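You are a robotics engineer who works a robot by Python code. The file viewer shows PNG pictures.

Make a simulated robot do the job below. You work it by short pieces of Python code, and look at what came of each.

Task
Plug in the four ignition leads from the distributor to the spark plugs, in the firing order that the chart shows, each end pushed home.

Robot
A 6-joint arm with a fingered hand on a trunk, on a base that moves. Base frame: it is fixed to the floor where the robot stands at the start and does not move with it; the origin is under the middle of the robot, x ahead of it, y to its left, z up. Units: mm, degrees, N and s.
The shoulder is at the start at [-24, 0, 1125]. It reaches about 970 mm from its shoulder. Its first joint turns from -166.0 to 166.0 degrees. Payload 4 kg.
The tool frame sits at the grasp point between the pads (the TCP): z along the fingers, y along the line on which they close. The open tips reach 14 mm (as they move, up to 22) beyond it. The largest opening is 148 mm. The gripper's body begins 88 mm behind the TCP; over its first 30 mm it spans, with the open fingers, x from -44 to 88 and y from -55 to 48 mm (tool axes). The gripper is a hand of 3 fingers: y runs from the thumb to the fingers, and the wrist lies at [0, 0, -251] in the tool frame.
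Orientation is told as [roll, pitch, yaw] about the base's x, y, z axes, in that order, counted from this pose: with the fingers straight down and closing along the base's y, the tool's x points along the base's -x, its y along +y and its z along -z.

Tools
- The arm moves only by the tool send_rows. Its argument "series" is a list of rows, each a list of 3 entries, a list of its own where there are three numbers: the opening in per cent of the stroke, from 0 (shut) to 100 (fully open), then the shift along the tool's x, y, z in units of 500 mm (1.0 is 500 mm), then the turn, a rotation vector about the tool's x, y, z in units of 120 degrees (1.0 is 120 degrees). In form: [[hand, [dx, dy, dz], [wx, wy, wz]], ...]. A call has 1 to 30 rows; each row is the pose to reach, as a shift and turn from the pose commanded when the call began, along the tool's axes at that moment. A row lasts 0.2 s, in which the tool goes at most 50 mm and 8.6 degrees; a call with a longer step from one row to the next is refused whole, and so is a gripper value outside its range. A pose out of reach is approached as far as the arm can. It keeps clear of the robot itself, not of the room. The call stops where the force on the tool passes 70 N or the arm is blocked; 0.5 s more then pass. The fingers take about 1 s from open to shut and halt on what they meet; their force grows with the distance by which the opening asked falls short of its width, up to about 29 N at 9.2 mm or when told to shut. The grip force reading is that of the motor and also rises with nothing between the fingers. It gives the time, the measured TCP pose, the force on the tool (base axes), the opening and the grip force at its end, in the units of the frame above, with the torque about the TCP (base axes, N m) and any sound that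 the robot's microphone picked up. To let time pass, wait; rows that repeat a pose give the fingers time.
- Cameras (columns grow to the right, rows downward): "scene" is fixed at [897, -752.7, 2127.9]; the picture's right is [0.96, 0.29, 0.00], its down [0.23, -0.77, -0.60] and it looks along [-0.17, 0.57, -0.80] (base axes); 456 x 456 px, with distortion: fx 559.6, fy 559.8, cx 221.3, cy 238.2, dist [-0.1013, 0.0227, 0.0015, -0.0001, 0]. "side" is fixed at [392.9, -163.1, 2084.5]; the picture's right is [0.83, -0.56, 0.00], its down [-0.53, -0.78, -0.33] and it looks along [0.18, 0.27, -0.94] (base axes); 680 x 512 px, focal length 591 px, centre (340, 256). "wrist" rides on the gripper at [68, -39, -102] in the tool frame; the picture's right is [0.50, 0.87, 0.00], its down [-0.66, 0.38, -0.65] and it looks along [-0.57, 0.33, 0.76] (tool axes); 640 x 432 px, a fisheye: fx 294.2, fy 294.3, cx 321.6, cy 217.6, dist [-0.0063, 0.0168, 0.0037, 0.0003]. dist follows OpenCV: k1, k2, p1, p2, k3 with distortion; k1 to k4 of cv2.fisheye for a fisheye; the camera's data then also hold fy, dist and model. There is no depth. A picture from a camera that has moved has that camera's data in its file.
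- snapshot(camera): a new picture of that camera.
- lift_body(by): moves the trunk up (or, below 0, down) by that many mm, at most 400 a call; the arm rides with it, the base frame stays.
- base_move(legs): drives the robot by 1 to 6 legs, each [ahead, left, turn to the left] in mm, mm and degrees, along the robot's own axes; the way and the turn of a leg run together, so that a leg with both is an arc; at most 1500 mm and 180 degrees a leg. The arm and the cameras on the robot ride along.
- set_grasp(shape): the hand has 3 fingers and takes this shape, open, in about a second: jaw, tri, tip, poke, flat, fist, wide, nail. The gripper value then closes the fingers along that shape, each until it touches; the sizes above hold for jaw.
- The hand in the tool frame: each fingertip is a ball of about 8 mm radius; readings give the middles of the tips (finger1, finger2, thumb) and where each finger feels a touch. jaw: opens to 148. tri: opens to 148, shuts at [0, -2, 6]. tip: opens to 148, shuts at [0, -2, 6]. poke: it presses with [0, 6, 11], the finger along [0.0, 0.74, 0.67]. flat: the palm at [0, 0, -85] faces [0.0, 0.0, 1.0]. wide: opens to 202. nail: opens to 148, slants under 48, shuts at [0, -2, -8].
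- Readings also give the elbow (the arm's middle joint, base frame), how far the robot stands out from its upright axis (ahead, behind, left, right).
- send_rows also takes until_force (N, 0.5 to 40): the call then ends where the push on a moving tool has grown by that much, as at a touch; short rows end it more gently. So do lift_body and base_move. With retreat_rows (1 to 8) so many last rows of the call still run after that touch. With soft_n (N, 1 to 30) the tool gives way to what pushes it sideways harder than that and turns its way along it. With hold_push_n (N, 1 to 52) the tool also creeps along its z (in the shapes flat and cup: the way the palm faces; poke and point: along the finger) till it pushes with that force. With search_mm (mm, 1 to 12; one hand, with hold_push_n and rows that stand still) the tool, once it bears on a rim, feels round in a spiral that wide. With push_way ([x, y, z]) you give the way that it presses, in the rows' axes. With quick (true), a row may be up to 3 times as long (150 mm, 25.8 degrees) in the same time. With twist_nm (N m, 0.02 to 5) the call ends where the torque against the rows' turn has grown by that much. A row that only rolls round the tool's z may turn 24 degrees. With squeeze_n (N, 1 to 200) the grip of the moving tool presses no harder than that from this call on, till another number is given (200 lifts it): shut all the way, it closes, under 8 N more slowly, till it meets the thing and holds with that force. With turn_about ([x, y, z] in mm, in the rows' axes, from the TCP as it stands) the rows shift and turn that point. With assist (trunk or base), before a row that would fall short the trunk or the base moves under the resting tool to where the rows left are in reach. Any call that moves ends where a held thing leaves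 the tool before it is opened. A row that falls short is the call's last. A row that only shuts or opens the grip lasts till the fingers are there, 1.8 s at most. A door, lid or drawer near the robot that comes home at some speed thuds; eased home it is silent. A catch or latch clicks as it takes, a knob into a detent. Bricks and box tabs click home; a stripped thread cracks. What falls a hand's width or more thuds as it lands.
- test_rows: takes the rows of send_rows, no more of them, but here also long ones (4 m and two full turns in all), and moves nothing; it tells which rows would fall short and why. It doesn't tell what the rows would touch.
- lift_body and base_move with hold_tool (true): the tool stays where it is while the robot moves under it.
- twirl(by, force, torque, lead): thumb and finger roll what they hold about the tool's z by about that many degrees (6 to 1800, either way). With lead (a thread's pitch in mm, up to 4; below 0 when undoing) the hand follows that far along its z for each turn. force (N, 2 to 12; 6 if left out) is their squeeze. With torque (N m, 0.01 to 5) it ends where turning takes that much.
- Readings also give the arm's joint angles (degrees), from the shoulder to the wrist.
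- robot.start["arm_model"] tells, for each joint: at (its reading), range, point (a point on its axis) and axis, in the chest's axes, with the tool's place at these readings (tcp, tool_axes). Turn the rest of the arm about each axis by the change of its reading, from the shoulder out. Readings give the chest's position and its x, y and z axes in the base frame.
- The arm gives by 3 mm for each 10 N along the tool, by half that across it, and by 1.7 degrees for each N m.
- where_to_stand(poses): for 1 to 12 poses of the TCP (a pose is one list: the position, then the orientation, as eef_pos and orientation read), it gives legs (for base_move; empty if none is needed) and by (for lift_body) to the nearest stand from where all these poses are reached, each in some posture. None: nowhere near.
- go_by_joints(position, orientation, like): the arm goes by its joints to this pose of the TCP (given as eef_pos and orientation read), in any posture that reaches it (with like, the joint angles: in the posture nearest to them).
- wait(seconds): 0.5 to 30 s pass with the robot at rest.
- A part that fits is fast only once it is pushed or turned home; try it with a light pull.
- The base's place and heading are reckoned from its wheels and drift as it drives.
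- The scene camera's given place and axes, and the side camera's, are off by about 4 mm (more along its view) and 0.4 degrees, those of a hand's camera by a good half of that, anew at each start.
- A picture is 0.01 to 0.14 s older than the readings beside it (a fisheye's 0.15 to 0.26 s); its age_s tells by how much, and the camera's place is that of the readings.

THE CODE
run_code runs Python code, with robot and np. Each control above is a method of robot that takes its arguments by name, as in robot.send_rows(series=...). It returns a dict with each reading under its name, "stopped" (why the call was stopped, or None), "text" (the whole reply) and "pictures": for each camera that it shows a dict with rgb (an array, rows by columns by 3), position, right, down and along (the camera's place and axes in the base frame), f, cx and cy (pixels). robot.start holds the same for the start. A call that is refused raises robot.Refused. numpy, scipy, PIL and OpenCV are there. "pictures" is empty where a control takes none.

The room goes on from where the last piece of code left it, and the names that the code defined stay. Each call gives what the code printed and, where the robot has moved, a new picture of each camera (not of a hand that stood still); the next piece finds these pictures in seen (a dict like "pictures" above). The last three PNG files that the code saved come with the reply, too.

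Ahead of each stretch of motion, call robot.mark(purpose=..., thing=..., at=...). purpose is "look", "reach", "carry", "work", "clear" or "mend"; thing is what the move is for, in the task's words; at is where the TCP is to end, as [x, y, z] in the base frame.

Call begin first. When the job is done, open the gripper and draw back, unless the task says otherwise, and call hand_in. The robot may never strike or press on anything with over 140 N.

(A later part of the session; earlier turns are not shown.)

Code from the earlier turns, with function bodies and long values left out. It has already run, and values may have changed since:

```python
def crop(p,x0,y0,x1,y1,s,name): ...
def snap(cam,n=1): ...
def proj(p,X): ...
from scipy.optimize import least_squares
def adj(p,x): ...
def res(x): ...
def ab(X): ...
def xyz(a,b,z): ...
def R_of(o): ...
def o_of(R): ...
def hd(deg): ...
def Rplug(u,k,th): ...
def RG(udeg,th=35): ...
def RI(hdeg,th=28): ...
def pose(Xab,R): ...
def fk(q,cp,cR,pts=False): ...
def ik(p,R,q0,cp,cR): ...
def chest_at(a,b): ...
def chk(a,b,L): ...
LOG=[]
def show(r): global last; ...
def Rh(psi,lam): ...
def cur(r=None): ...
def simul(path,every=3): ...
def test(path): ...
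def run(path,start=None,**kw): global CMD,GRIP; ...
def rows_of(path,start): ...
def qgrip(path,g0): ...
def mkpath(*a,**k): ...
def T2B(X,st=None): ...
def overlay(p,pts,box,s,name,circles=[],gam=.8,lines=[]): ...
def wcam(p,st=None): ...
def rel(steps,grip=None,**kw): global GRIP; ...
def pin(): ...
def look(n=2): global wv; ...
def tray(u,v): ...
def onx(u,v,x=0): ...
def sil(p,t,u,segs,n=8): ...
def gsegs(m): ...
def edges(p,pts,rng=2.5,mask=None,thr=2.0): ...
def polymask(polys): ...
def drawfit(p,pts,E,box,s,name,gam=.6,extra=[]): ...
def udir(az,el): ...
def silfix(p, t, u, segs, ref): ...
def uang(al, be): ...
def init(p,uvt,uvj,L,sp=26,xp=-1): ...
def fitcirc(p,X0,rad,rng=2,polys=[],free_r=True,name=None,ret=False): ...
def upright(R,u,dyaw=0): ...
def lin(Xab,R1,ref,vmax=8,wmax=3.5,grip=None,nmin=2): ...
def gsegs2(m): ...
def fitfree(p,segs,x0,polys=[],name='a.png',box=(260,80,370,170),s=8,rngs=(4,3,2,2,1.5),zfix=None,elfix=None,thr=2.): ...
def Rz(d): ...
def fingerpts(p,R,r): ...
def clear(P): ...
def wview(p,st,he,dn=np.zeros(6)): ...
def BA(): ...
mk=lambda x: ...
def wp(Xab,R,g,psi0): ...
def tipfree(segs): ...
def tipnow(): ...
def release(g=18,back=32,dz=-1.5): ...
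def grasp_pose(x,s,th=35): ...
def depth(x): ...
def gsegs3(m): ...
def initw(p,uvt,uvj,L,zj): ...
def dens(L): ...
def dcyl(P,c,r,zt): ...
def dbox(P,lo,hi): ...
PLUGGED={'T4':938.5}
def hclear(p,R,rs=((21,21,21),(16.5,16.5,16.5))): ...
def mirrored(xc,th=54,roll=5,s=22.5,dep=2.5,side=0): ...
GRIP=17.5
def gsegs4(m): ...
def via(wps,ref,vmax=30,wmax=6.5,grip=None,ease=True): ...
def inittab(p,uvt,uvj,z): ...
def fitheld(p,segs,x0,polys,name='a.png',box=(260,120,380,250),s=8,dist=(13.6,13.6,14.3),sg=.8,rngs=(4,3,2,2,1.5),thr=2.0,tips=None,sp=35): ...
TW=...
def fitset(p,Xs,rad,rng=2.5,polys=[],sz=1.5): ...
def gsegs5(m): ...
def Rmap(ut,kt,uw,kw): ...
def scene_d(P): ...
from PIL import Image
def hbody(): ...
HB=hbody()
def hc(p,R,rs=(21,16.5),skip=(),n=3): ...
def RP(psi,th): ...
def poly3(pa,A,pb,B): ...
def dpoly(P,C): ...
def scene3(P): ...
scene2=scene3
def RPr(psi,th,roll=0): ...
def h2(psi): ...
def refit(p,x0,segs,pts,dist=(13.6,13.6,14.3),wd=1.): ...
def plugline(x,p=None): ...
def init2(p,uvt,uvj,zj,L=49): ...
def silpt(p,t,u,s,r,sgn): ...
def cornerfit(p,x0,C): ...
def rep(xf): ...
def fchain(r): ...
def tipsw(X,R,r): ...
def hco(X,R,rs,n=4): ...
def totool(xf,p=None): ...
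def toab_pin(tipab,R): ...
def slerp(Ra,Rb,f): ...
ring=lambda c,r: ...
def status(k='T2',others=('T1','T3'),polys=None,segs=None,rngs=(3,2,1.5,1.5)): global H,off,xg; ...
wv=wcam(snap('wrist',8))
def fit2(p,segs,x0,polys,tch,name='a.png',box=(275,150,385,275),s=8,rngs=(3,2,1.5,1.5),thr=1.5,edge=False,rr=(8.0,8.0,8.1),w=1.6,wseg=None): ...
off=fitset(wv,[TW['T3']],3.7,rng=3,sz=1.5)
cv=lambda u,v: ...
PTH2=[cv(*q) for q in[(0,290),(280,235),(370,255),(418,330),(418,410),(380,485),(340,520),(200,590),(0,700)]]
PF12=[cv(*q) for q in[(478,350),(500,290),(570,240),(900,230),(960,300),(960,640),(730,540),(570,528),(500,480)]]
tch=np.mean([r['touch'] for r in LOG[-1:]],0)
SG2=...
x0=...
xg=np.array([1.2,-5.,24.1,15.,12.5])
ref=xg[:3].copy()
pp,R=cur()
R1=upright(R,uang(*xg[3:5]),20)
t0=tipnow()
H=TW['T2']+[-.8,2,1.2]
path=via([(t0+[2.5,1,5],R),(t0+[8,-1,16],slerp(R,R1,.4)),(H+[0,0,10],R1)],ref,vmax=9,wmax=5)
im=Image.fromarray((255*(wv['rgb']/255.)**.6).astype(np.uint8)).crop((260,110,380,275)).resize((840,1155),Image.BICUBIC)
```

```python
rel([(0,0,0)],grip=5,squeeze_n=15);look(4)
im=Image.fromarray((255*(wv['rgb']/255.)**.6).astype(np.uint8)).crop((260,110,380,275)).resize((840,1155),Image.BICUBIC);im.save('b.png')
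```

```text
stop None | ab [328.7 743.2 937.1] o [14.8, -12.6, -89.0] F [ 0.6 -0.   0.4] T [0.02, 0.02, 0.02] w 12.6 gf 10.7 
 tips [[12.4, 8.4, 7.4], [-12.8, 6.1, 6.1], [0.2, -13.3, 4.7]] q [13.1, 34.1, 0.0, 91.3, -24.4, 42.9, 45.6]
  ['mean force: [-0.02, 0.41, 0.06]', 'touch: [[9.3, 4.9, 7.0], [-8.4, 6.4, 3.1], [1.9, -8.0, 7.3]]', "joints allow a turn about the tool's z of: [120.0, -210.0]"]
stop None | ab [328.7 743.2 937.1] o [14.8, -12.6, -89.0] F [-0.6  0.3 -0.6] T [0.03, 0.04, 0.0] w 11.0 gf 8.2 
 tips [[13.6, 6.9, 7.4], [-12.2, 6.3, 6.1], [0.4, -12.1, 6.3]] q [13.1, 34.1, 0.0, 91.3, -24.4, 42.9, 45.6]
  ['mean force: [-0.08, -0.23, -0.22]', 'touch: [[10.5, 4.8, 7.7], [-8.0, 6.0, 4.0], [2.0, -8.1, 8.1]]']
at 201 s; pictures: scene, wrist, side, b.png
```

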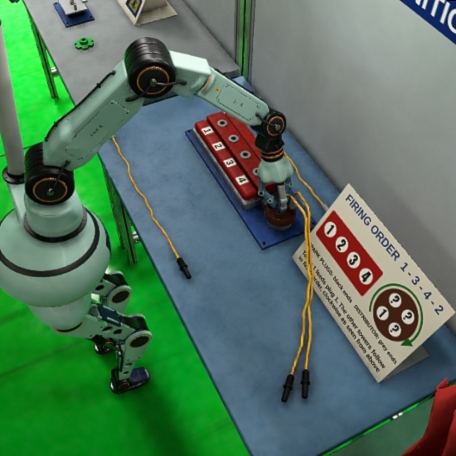

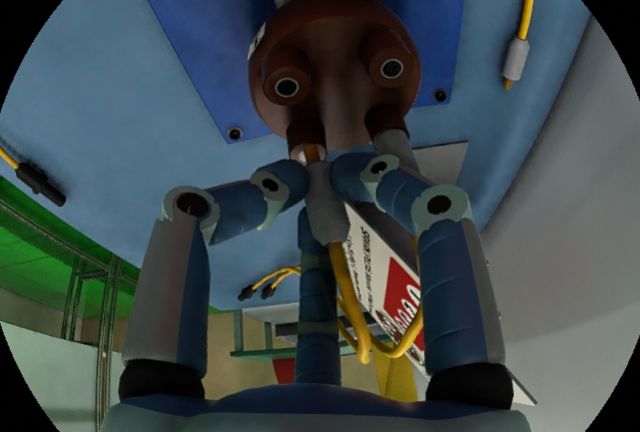

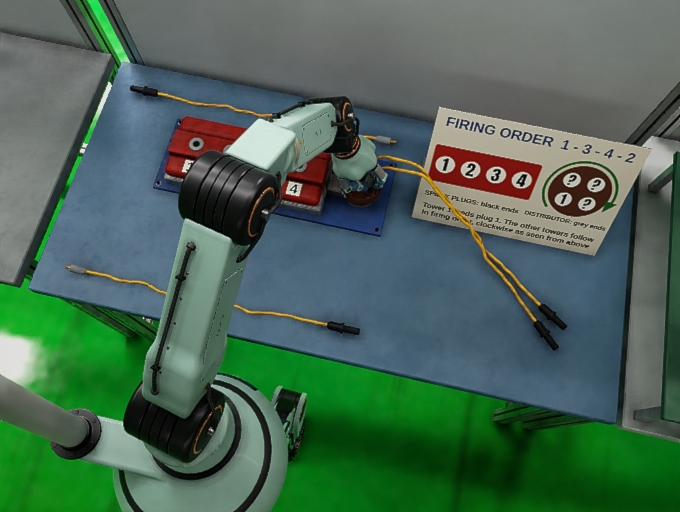

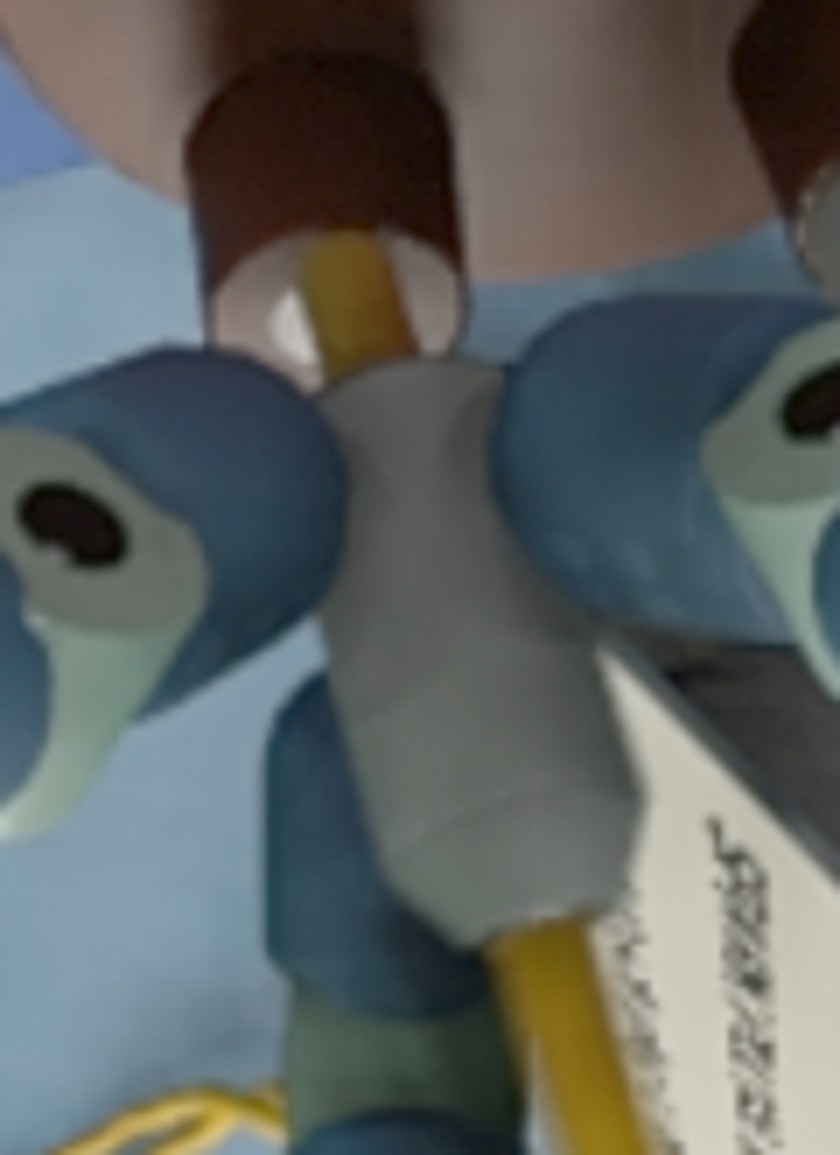

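```python
cw=lambda u,v:(260+u/7-.5,110+v/7-.5)
PTH2=[cw(*q) for q in[(-100,440),(160,335),(260,350),(335,410),(358,490),(345,590),(310,630),(130,730),(-100,900)]]
PF12=[cw(*q) for q in[(485,450),(500,360),(560,295),(900,290),(1100,400),(1100,700),(760,655),(600,635),(520,560)]]
wv=wcam(snap('wrist',3))
tch=np.mean([r['touch'] for r in LOG[-2:]],0)
def cornerheld(p,x0,pts,tch,wt=1.):
    pp,R=p['st']
    def f(x):
        t=pp+R@x[:3];u=R@uang(*x[3:5]);best=None
        for sg in(1,-1):
            r=(proj(p,[silpt(p,t,u,s,r_,sg*k) for s,r_,k,uv in pts])-np.array([c[3] for c in pts]))
            if best is None or (r**2).sum()<(best**2).sum():best=r
        uu=uang(*x[3:5]);d=tch-x[:3];dd=np.linalg.norm(d-np.outer(d@uu,uu),axis=1)
        return np.r_[best.ravel(),(dd-7.8)*wt]
    s=least_squares(f,x0);print('init',s.x.round(1),np.abs(s.fun).max().round(1));return s.x
x0=cornerheld(wv,xg,[(0,3.5,1,cw(382,238)),(0,3.5,-1,cw(297,255)),(43.1,8.5,1,cw(645,798)),(43.1,8.5,-1,cw(388,885)),(49,5,1,cw(618,905)),(49,5,-1,cw(462,952))],tch)
SG2=[('side',1,3.5,10,3.5),('side',13,8.5,43.1,8.5),('side',43.1,8.5,49,5),('rim',13,8.5,'near'),('rim',49,5.,'near'),('rim',43.1,8.5,'near'),('rim',0,3.5,'near')]
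xg=fit2(wv,SG2,x0,[PTH2,PF12],tch,rngs=(2,1.5,1.5),box=(275,125,370,260),thr=1.0,rr=(7.7,7.7,7.9),w=1.)
off=fitset(wv,[TW['T1'],TW['T3']],3.7,rng=3,sz=3);H=TW['T2']+off;print(H,tipnow()-H);depth(xg)
```

```text
init [ 11.5 -11.3  27.2  33.5  20.8] 1.0
tool tip [10.7 -9.  28.5] al,be [26.3 19.8] touch r,s [8.3 8.4 8.6] [23.9 33.8 20.9] res 0.23 68
table tip [324.9 744.9 905.6] tilt a,b deg [-12.7  -3. ]
set offset [-0.7  1.5  0.6] res 0.3
[333.1 741.7 903.2] [-8.2  3.2  2.4]
f1 s 23.4 above axis -4.9 side 11.5
f2 s 33.0 above axis -3.8 side -12.5
th s 20.9 above axis 12.6 side -3.5
at 206 s; pictures: a.png
```

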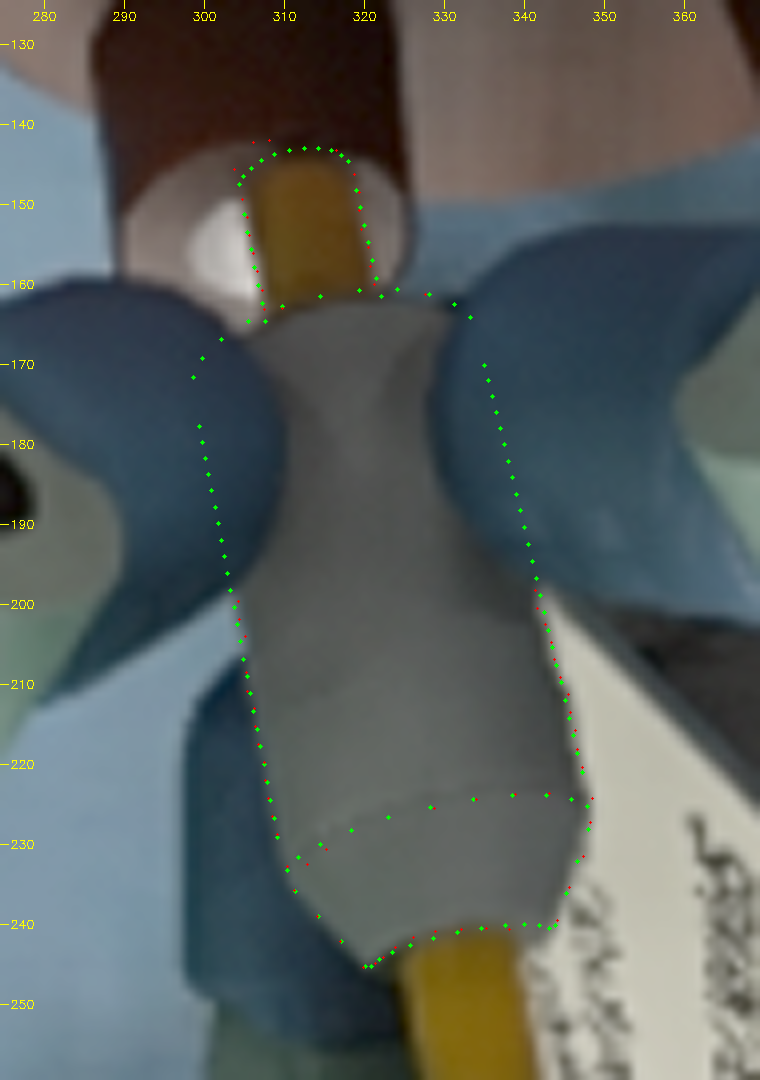

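```python
ref=xg[:3].copy();pp,R=cur();best=None
for dy in(-10,0,10,20):
    R1=upright(R,uang(*xg[3:5]),dy);p=xyz(*(TW['T2']+[0,0,-13]))-R1@ref
    Q=np.vstack([fchain((15.3,13.8,12.5)),HB]);P=ab(p+Q[:,:3]@R1.T);D={k:round(float((d-Q[:,3]).min()),1) for k,d in scene2(P).items()}
    q,e=ik(p,R1,np.array(last['joint angles']),np.array(last['chest position']),np.array(last['chest axes']).T)
    print(dy,sorted(D.items(),key=lambda t:t[1])[:4],q.round())
    c=min(v for k,v in D.items() if k not in('T2',))
    if best is None and c>=3.5:best=dy
print(best)
R1=upright(R,uang(*xg[3:5]),best);t0=tipnow()
run(via([(t0+[2,-.5,3.5],slerp(R,R1,.35)),(H+[0,0,7],R1)],ref,vmax=5,wmax=4.5));look(3)
tch=np.mean([r['touch'] for r in LOG[-2:]],0)
xg=fit2(wv,SG2,xg,[PTH2,PF12],tch,rngs=(4,3,2,1.5,1.5),box=(275,115,370,260),thr=1.0,rr=(7.9,7.9,8.1),w=1.,s=7)
off=fitset(wv,[TW['T1'],TW['T3']],3.7,rng=3,sz=3);H=TW['T2']+off;print(H,tipnow()-H);depth(xg)
```

```text
-10 [('T2', 1.7), ('bootT4', 3.8), ('cordB', 11.0), ('T1', 12.4)] [  8.  38.   0.  92. -45.  48.  76.]
0 [('T2', 1.7), ('bootT4', 8.3), ('cap', 15.9), ('cordB', 15.9)] [  8.  35.   0.  98. -50.  40.  73.]
10 [('T2', 1.7), ('bootT4', 13.1), ('cap', 15.9), ('T4', 17.6)] [  9.  33.   0. 103. -56.  33.  70.]
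20 [('T2', 1.7), ('cap', 15.9), ('bootT4', 17.9), ('T1', 18.3)] [ 11.  31.   0. 107. -63.  26.  67.]
-10
stop None | ab [328.9 739.  942.1] o [26.1, -19.6, -101.5] F [ 0.2  0.4 -0.7] T [0.04, -0.01, 0.0] w 11.3 gf 8.1 
 tips [[12.8, 5.4, 5.4], [-13.3, 6.9, 6.7], [0.0, -12.3, 5.7]] q [7.7, 35.7, 0.0, 92.2, -43.2, 48.9, 73.7]
  ['touch: [[9.1, 3.7, 5.9], [-6.6, 7.1, 4.8], [1.5, -6.4, 6.7]]', "joints allow a turn about the tool's z of: [100.0, -240.0]"]
stop None | ab [328.5 739.3 941.2] o [26.1, -19.6, -101.5] F [-0.3  1.5 -0.3] T [0.02, 0.03, 0.0] w 11.2 gf 8.0 
 tips [[12.8, 5.4, 5.4], [-13.3, 6.9, 6.7], [0.0, -12.3, 5.7]] q [7.7, 35.6, 0.0, 92.4, -43.3, 48.8, 73.8]
  ['mean force: [0.05, 0.54, -0.29]', 'touch: [[8.8, 3.5, 6.4], [-7.1, 6.6, 5.5], [2.2, -6.6, 7.2]]']
tool tip [ 8.3 -6.5 29.9] al,be [20.5 16.6] touch r,s [8.1 7.6 8. ] [24.5 31.  22.4] res 0.2 76
table tip [335.7 741.8 910.5] tilt a,b deg [6.  0.7]
set offset [-1.8  2.3  1. ] res 0.4
[332.  742.5 903.6] [ 3.7 -0.7  6.9]
f1 s 24.7 above axis -2.6 side 12.1
f2 s 31.5 above axis -4.5 side -13.1
th s 22.1 above axis 13.9 side -2.0
at 210 s; pictures: scene, wrist, side, a.png
```

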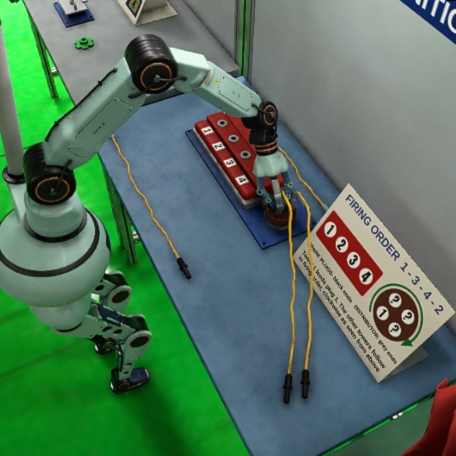

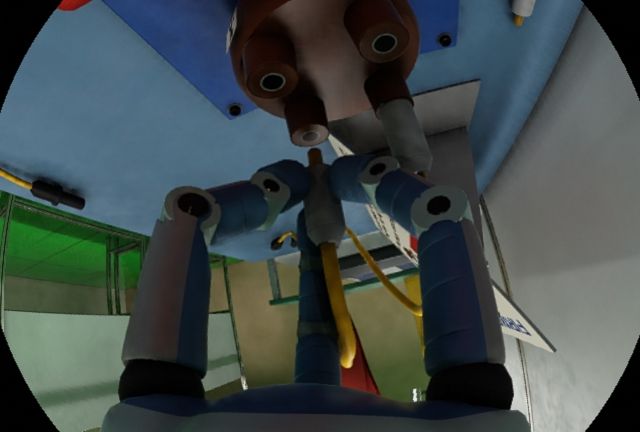

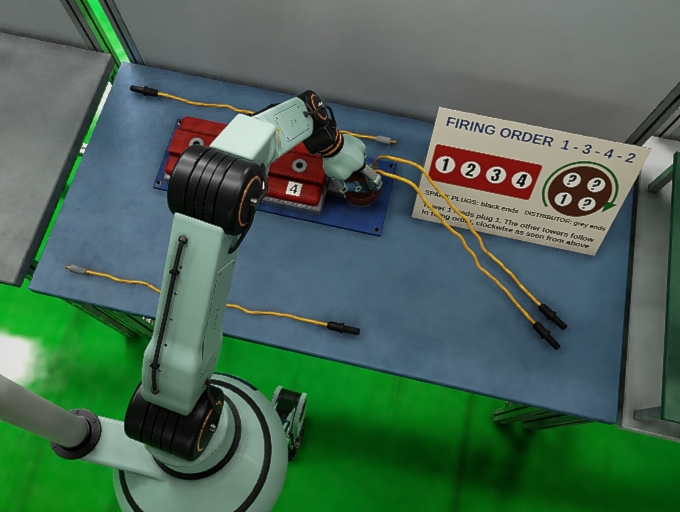

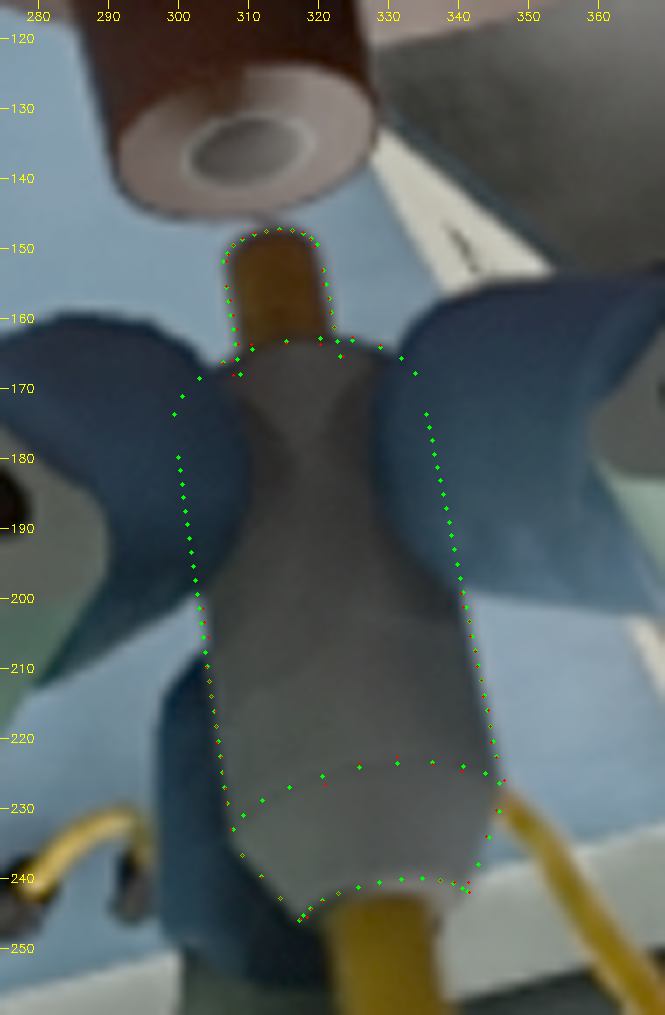

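```python
def measure(k,others,polys,segs=None,rngs=(3,2,1.5,1.5),box=(275,115,370,260),rr=(7.9,7.9,8.1),ring=True):
    global xg,off,H,ref
    tch=np.mean([r['touch'] for r in LOG[-2:] if r.get('touch') and all(t is not None for t in r['touch'])],0)
    xg=fit2(wv,segs or SG2,xg,polys,tch,rngs=rngs,box=box,thr=1.0,rr=rr,w=1.,s=7);ref=xg[:3].copy()
    off=fitset(wv,[TW[o] for o in others],3.7,rng=3,sz=3);H=TW[k]+off
    if ring:
        c=fitcirc(wv,H,10,2,polys,free_r=False)[0];print('rim-H',(c-H).round(1))
    print('tip - hole',(tipnow()-H).round(1));return tipnow()-H
print((fitcirc(wv,H,10,2,free_r=False)[0]-H).round(1),(fitcirc(wv,H,3.7,2,free_r=False)[0]-H).round(1))
ref=xg[:3].copy();R1=upright(cur()[1],uang(*xg[3:5]),2)
robot.mark(purpose='work',thing='grey end of the second lead into its tower',at=[float(v) for v in xyz(*(H+[0,0,-13]))-R1@ref])
run(lin(H+[0,0,4],R1,ref,vmax=2.5));look(3)
e=-measure('T2',('T1','T3'),[PTH2,PF12])
if np.hypot(*e[:2])<3:
    rel([(e[0]*.8,e[1]*.8,-.8),(e[0],e[1],-2)]+[(e[0],e[1],e[2]-z) for z in(0,2,4,6,8)],until_force=5)
    print('tip - hole',(tipnow()-H).round(1))
```

```text
[-0.3  0.2  0. ] [-0.1  0.   0. ]
stop None | ab [328.3 739.4 939.2] o [20.6, -16.7, -98.0] F [-0.6 -0.7 -0.6] T [0.06, 0.03, 0.03] w 10.9 gf 7.8 
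 tips [[12.7, 7.3, 5.3], [-12.7, 5.5, 5.9], [0.0, -12.3, 5.7]] q [10.0, 35.0, 0.0, 91.4, -34.9, 46.6, 63.5]
  ['touch: [[8.2, 3.4, 6.5], [-7.6, 4.3, 4.8], [0.9, -6.9, 7.8]]', "joints allow a turn about the tool's z of: [110.0, -230.0]"]
stop None | ab [328.3 739.4 939.3] o [20.7, -16.8, -98.1] F [-0.9  0.1 -0.7] T [0.0, 0.02, 0.02] w 11.7 gf 9.4 
 tips [[12.7, 7.3, 5.3], [-12.7, 5.5, 5.9], [0.0, -12.3, 5.7]] q [10.0, 35.0, 0.0, 91.4, -34.9, 46.6, 63.5]
  ['mean force: [0.5, 0.56, -0.78]', 'touch: [[7.6, 5.4, 6.2], [-8.8, 4.1, 5.3], [0.8, -6.9, 5.7]]']
tool tip [ 5.6 -5.5 30.9] al,be [17.8 10.6] touch r,s [7.4 8.6 8.7] [25.5 29.6 23. ] res 0.22 78
table tip [335.  740.2 908.2] tilt a,b deg [ 6.1 -3.1]
set offset [-1.6  1.4  1.4] res 0.4
rim-H [-0.2 -0.1  0. ]
tip - hole [ 2.8 -1.4  4.2]
at 214 s; pictures: scene, wrist, side, a.png
```

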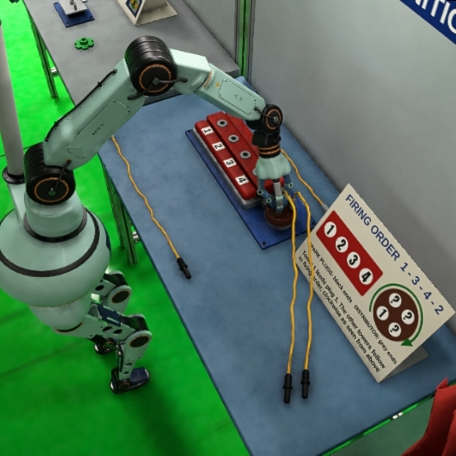

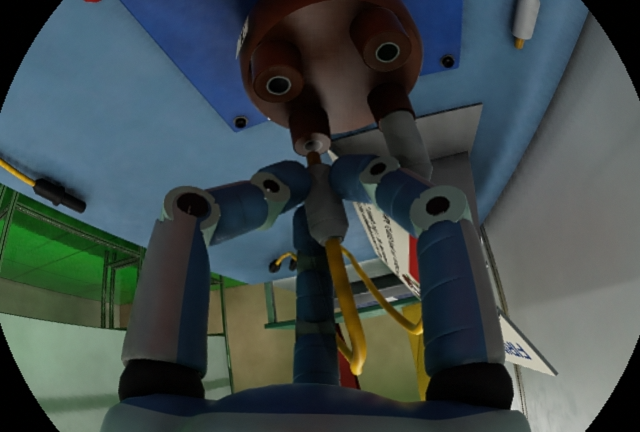

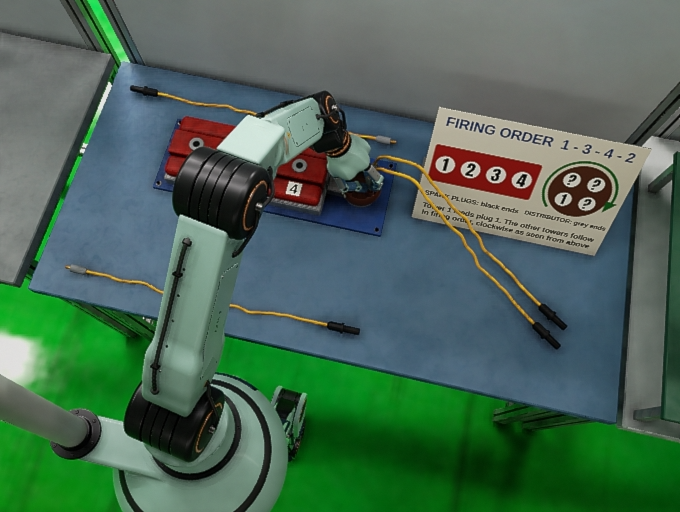

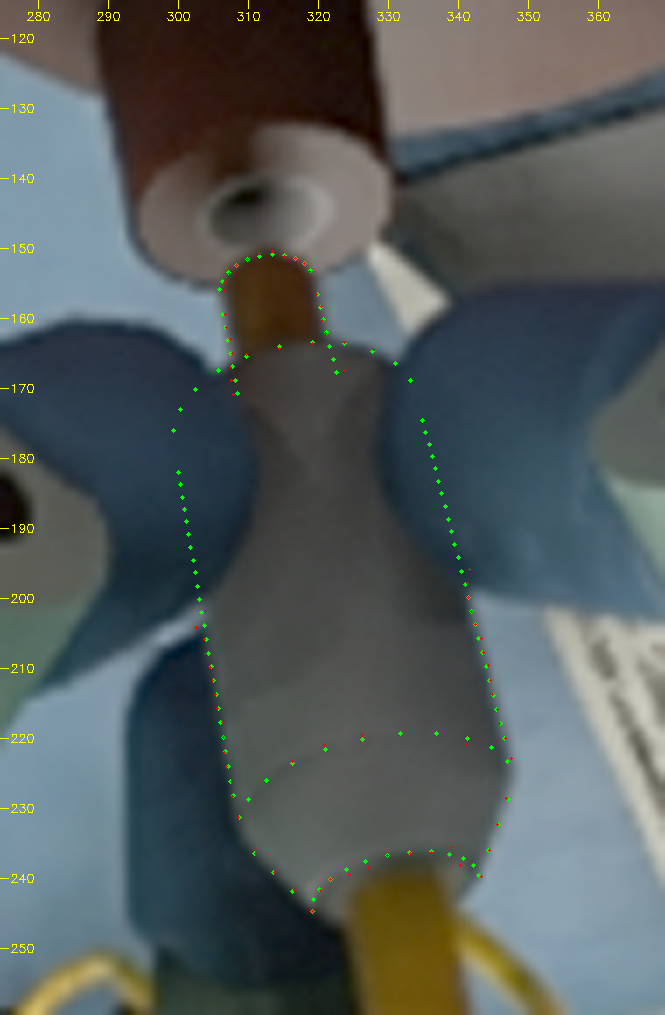

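```python
import time as _t
def quickfit(x0,polys,tch,segs,rngs=(3,1.5)):
    r=robot.snapshot(camera='wrist');t0=_t.time();p=wcam(dict(r['pictures']['wrist']));pp,R=p['st'];x=np.array(x0,float);mask=polymask(polys)
    mk=lambda x:sil(p,pp+R@x[:3],R@uang(*x[3:5]),segs)
    for rg in rngs:
        E=edges(p,mk(x),rg,mask,1.2);I=np.array([e[0] for e in E]);Ee=np.array([e[1] for e in E]);N=np.array([e[2] for e in E])
        def f(x):
            A=proj(p,[a[0] for a in mk(x)]);r_=((A[I]-Ee)*N).sum(1);r_=np.sign(r_)*np.sqrt(np.log1p((r_/.5)**2))*.5
            u=uang(*x[3:5]);d=tch-x[:3];return np.r_[r_,(np.linalg.norm(d-np.outer(d@u,u),axis=1)-[7.9,8.1,8.3])*.8]
        x=least_squares(f,x,max_nfev=7).x
    return x,r.get('time_s'),p,_t.time()-t0,float(np.median(abs(f(x))))
tch=np.mean([r['touch'] for r in LOG[-2:]],0);xo=xg.copy();to=last['time_s']+1
x1,t1,p1,dt,res_=quickfit(xg+[-1,.4,.3,-1,-2],[PTH2,PF12],tch,SG2)
print(x1.round(1),t1,to,dt,res_)
v=(x1-xo)/max((t1 or to+3)-to,1.5);xp=x1+v*(1.6+dt)*.7
xg=xp;ref=xg[:3].copy();R=cur()[1];R1=slerp(R,upright(R,uang(*xg[3:5])),.8)
if res_<.45 and np.linalg.norm(x1[:3]-xo[:3])<5:
    t0=tipnow();path=[(GRIP,xyz(*(t0*.4+H*.6+[0,0,1.5]))-slerp(R,R1,.6)@ref,slerp(R,R1,.6))]+[(GRIP,xyz(*(H+[0,0,z]))-R1@ref,R1) for z in(2.5,0,-2.5,-5,-7)]
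    run(path,until_force=5);print('tip - hole',(tipnow()-H).round(1))
look(2);measure('T2',('T1','T3'),[PTH2,PF12],ring=False)
```

```text
[ 5.3 -5.4 31.  17.3  9.4] None 213.5 0.5854251384735107 0.2004311403790955
stop stopped in row 6: the force on the tool changed by as much as was asked; the commanded pose now lies on the row's line, as far along as the tool got | ab [329.1 739.1 929.6] o [17.7, -10.5, -97.2] F [ 0.7  1.  -0.6] T [0.04, 0.04, 0.0] w 11.3 gf 13.0 
 tips [[12.7, 7.3, 5.3], [-11.2, 5.2, 5.8], [0.9, -11.0, 5.1]] q [12.8, 34.1, 0.0, 93.2, -27.1, 40.8, 57.0]
  ['touch: [[9.1, 4.6, 6.1], [-6.8, 3.5, 4.2], [0.8, -6.6, 6.5]]', "joints allow a turn about the tool's z of: [110.0, -230.0]", "stopped in row 6: the force on the tool changed by as much as was asked; the commanded pose now lies on the row's line, as far along as the tool got"]
tip - hole [ 0.7 -0.2 -6. ]
stop None | ab [329.2 739.  930. ] o [17.8, -10.6, -97.5] F [ 0.5 -0.2  0.5] T [0.02, -0.03, -0.04] w 10.8 gf 8.8 
 tips [[12.7, 7.3, 5.3], [-11.2, 5.2, 5.8], [-0.4, -11.3, 4.2]] q [12.8, 34.0, 0.0, 93.2, -27.1, 40.9, 57.0]
  ['mean force: [-0.34, 0.34, 0.02]', 'touch: [[9.6, 3.4, 6.3], [-6.4, 4.0, 4.8], [1.5, -6.7, 6.8]]']
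tool tip [ 7.  -6.8 30.2] al,be [20.1 11.9] touch r,s [7.9 7.7 8. ] [25.2 30.  22.9] res 0.24 69
table tip [330.5 741.7 898.4] tilt a,b deg [-2.6 -0.5]
set offset [ 0.2  1.8 -0.4] res 0.2
tip - hole [-3.5 -0.3 -3.8]
at 217 s; pictures: scene, wrist, side, a.png
```

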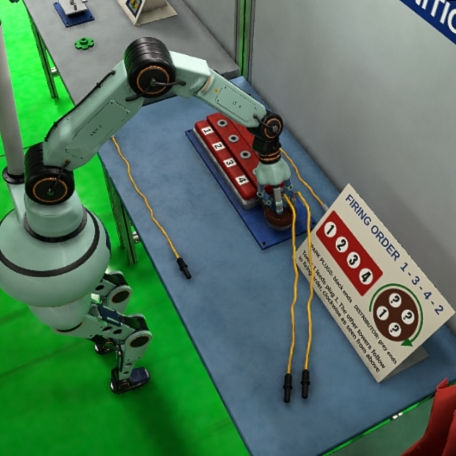

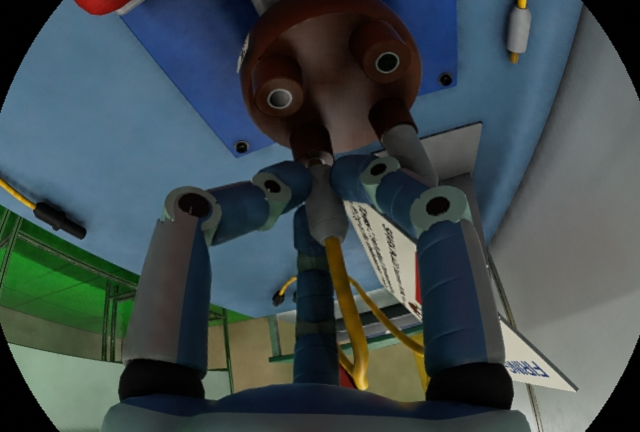

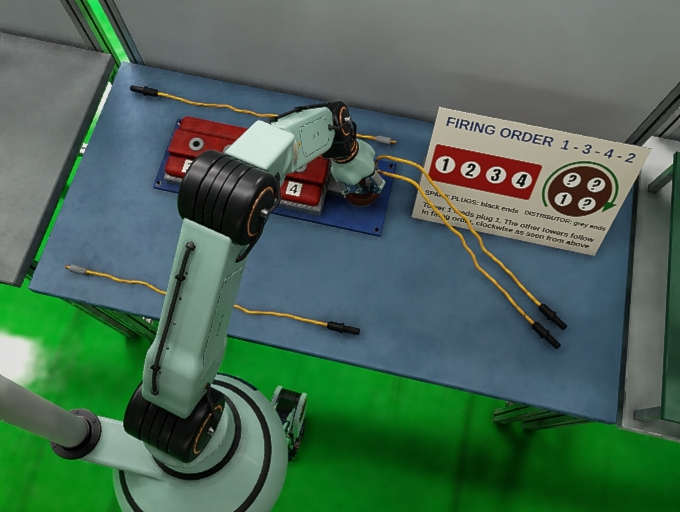

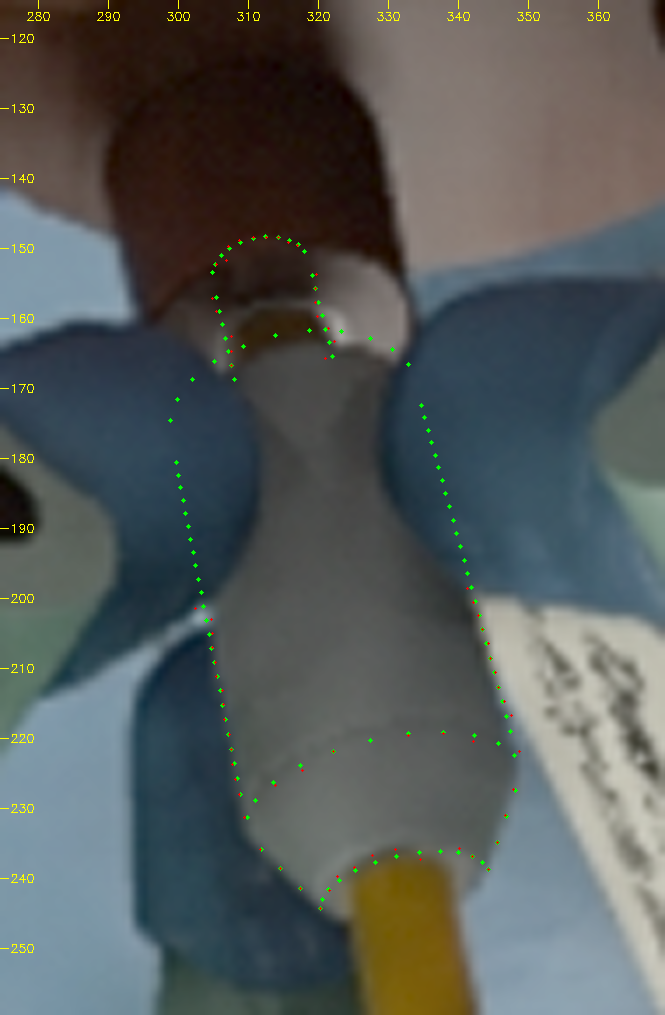

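```python
xg=x1.copy();ref=xg[:3].copy();z0=tipnow()[2]
r=rel([(0,0,0)]+[(0,0,-z) for z in(2.5,5,7.5,10,12,14)],grip=0,squeeze_n=20,until_force=22)
print('moved',tipnow()[2]-z0);look(3);crop(wv,260,110,380,275,7,'b.png')
```

```text
stop None | ab [327.6 738.5 923.6] o [18.1, -10.4, -97.5] F [ 0.6 -1.3 14.2] T [-0.03, -0.03, 0.0] w 12.8 gf 20.1 
 tips [[12.3, 8.6, 5.7], [-11.6, 4.7, 4.8], [0.0, -9.8, 4.6]] q [12.7, 34.7, 0.0, 93.5, -27.9, 39.9, 58.1]
  ['touch: [[8.3, 5.7, 4.4], [-7.4, 4.2, 4.1], [1.6, -5.7, 5.3]]', "joints allow a turn about the tool's z of: [110.0, -230.0]"]
moved -6.378800457860848
stop None | ab [328.2 739.2 922.6] o [17.9, -10.5, -97.5] F [ 0.7 -2.6 13.5] T [-0.01, 0.03, 0.02] w 12.9 gf 19.8 
 tips [[12.3, 8.6, 5.7], [-11.6, 4.7, 4.8], [0.0, -9.8, 4.6]] q [12.7, 34.9, 0.0, 93.3, -27.9, 40.0, 58.1]
  ['mean force: [-0.71, -2.24, 14.76]', 'touch: [[8.4, 5.0, 4.5], [-7.6, 4.4, 3.9], [2.1, -6.3, 5.7]]']
at 219 s; pictures: scene, wrist, side, b.png
```

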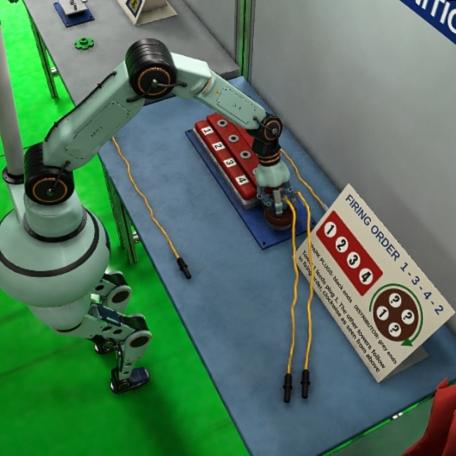

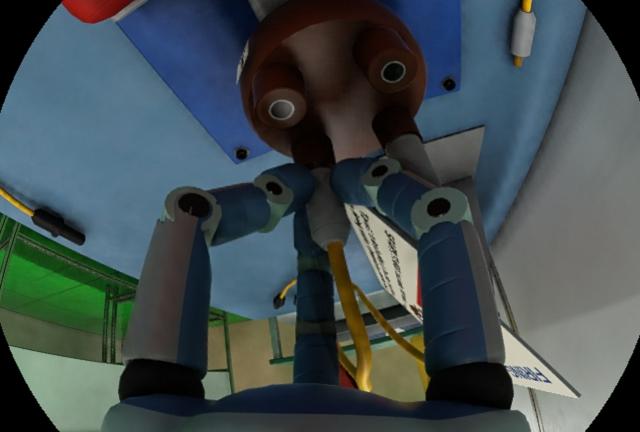

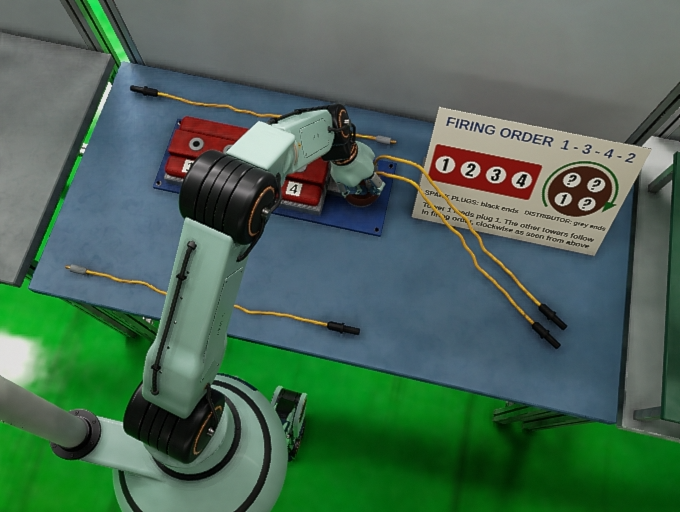

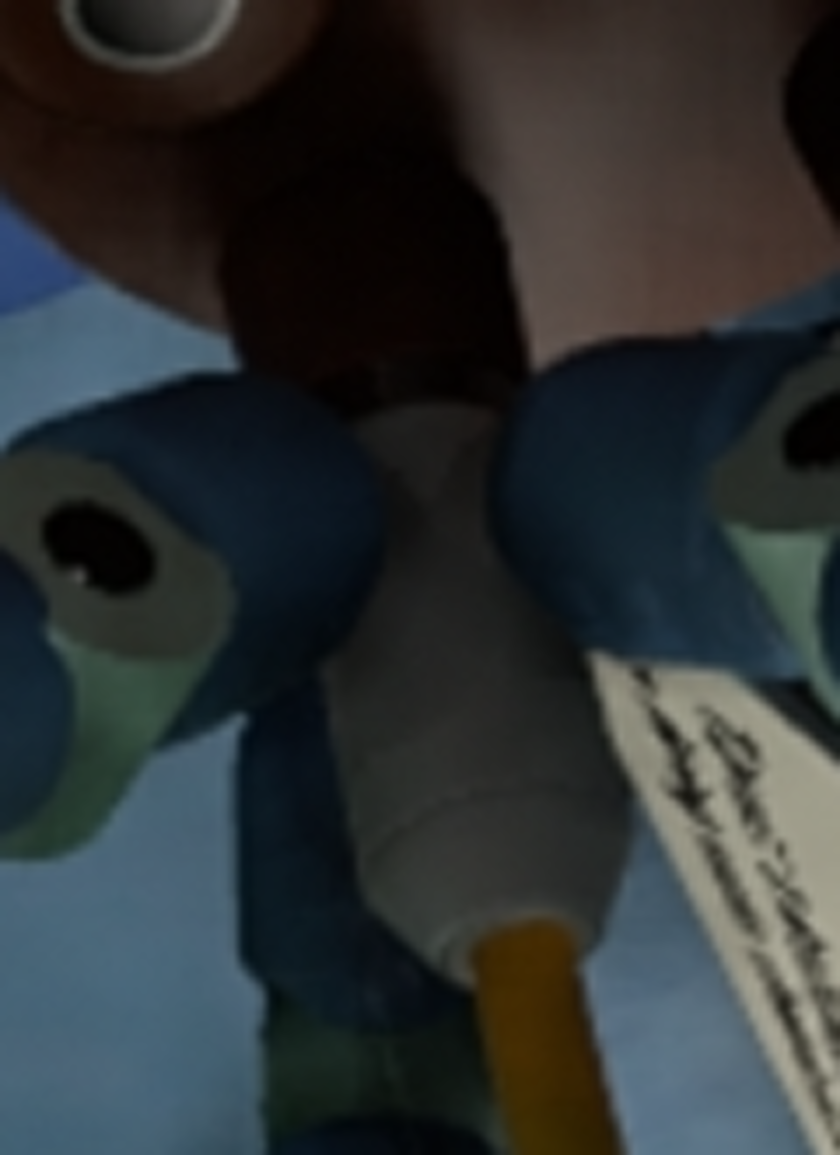

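```python
r=rel([(0,-.3*z/5,-z) for z in(1.5,3,4.5,6)],until_force=12)
print('moved',tipnow()[2]-z0);look(3);crop(wv,260,110,380,275,7,'b.png')
```

```text
stop None | ab [327.5 739.2 919.8] o [18.0, -10.5, -97.6] F [ 0.9 -3.6 17.9] T [0.01, -0.03, 0.03] w 12.9 gf 19.8 
 tips [[12.3, 8.6, 5.7], [-11.6, 4.7, 4.8], [0.0, -9.8, 4.6]] q [12.7, 35.1, 0.0, 93.6, -28.3, 39.3, 58.5]
  ['touch: [[8.5, 6.2, 5.3], [-8.7, 3.8, 4.6], [1.0, -4.6, 5.2]]', "joints allow a turn about the tool's z of: [110.0, -230.0]", 'heard: snap']
moved -10.185738213848026
stop None | ab [327.5 739.2 919.7] o [18.0, -10.5, -97.5] F [ 1.4 -3.1 19.4] T [0.0, -0.05, 0.03] w 12.8 gf 20.2 
 tips [[12.2, 9.1, 5.3], [-11.6, 4.7, 4.8], [0.0, -9.8, 4.6]] q [12.7, 35.1, 0.0, 93.7, -28.4, 39.3, 58.5]
  ['mean force: [-1.07, -2.83, 19.06]', 'touch: [[8.4, 5.4, 4.8], [-7.7, 3.7, 4.0], [1.0, -5.5, 4.3]]']
at 221 s; pictures: scene, wrist, side, b.png
```

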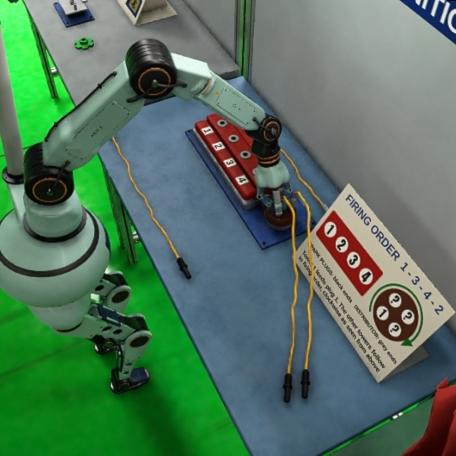

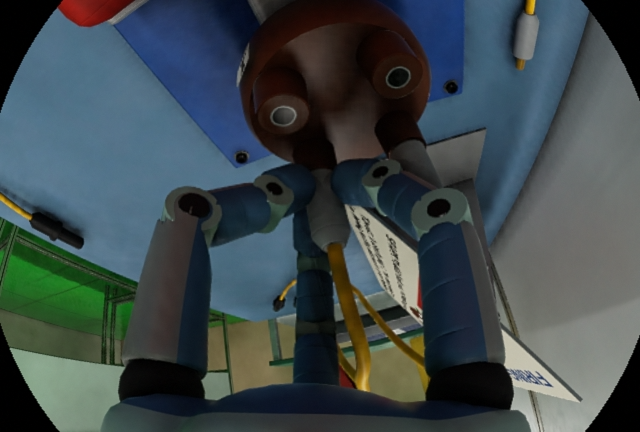

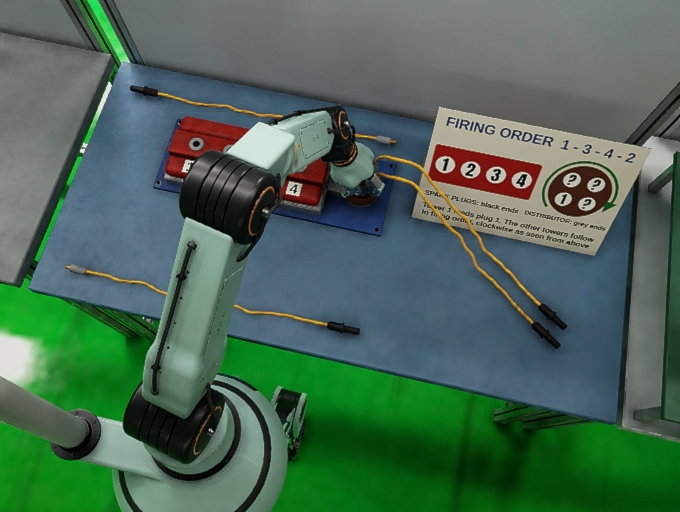

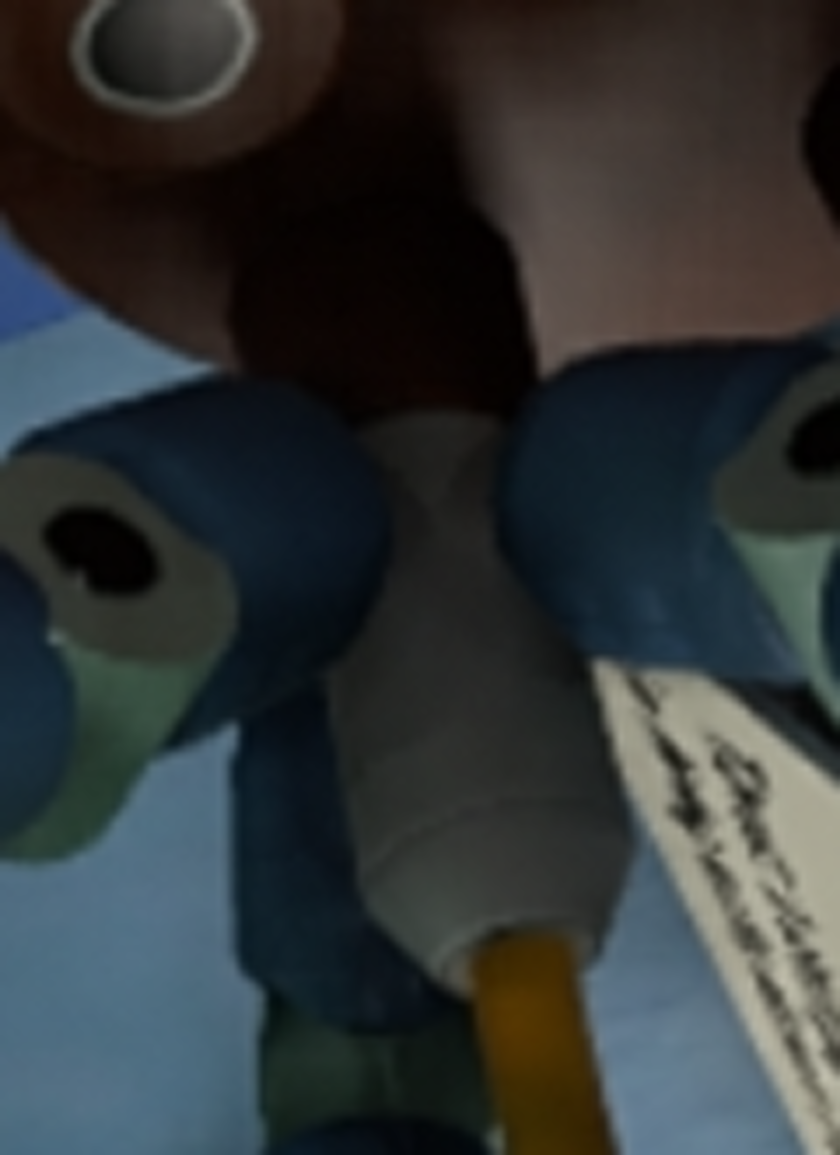

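```python
zs=tipnow()[2]
r=rel([(0,.2,4),(0,.4,7.5),(0,.5,9.8),(0,.5,11.2),(0,.5,11.2),(0,.5,11.2)]);print('rose',tipnow()[2]-zs)
PLUGGED['T2']=938.5
wv=wcam(snap('wrist',2));crop(wv,260,110,380,275,7,'b.png')
```

```text
stop None | ab [328.8 738.6 921.8] o [17.6, -10.6, -97.3] F [-0.7 -0.6 -3.6] T [0.03, 0.07, 0.05] w 11.8 gf 19.8 
 tips [[11.2, 8.5, 5.9], [-12.4, 3.7, 4.1], [0.1, -10.8, 5.0]] q [12.9, 34.9, 0.0, 93.4, -27.6, 39.9, 57.6]
  ['mean force: [-0.37, -0.08, -2.76]', 'touch: [[8.6, 4.7, 5.8], [-8.5, 3.9, 3.5], [0.7, -5.7, 5.3]]', "joints allow a turn about the tool's z of: [110.0, -230.0]"]
rose 2.07098105469413
at 222 s; pictures: scene, wrist, side, b.png
```

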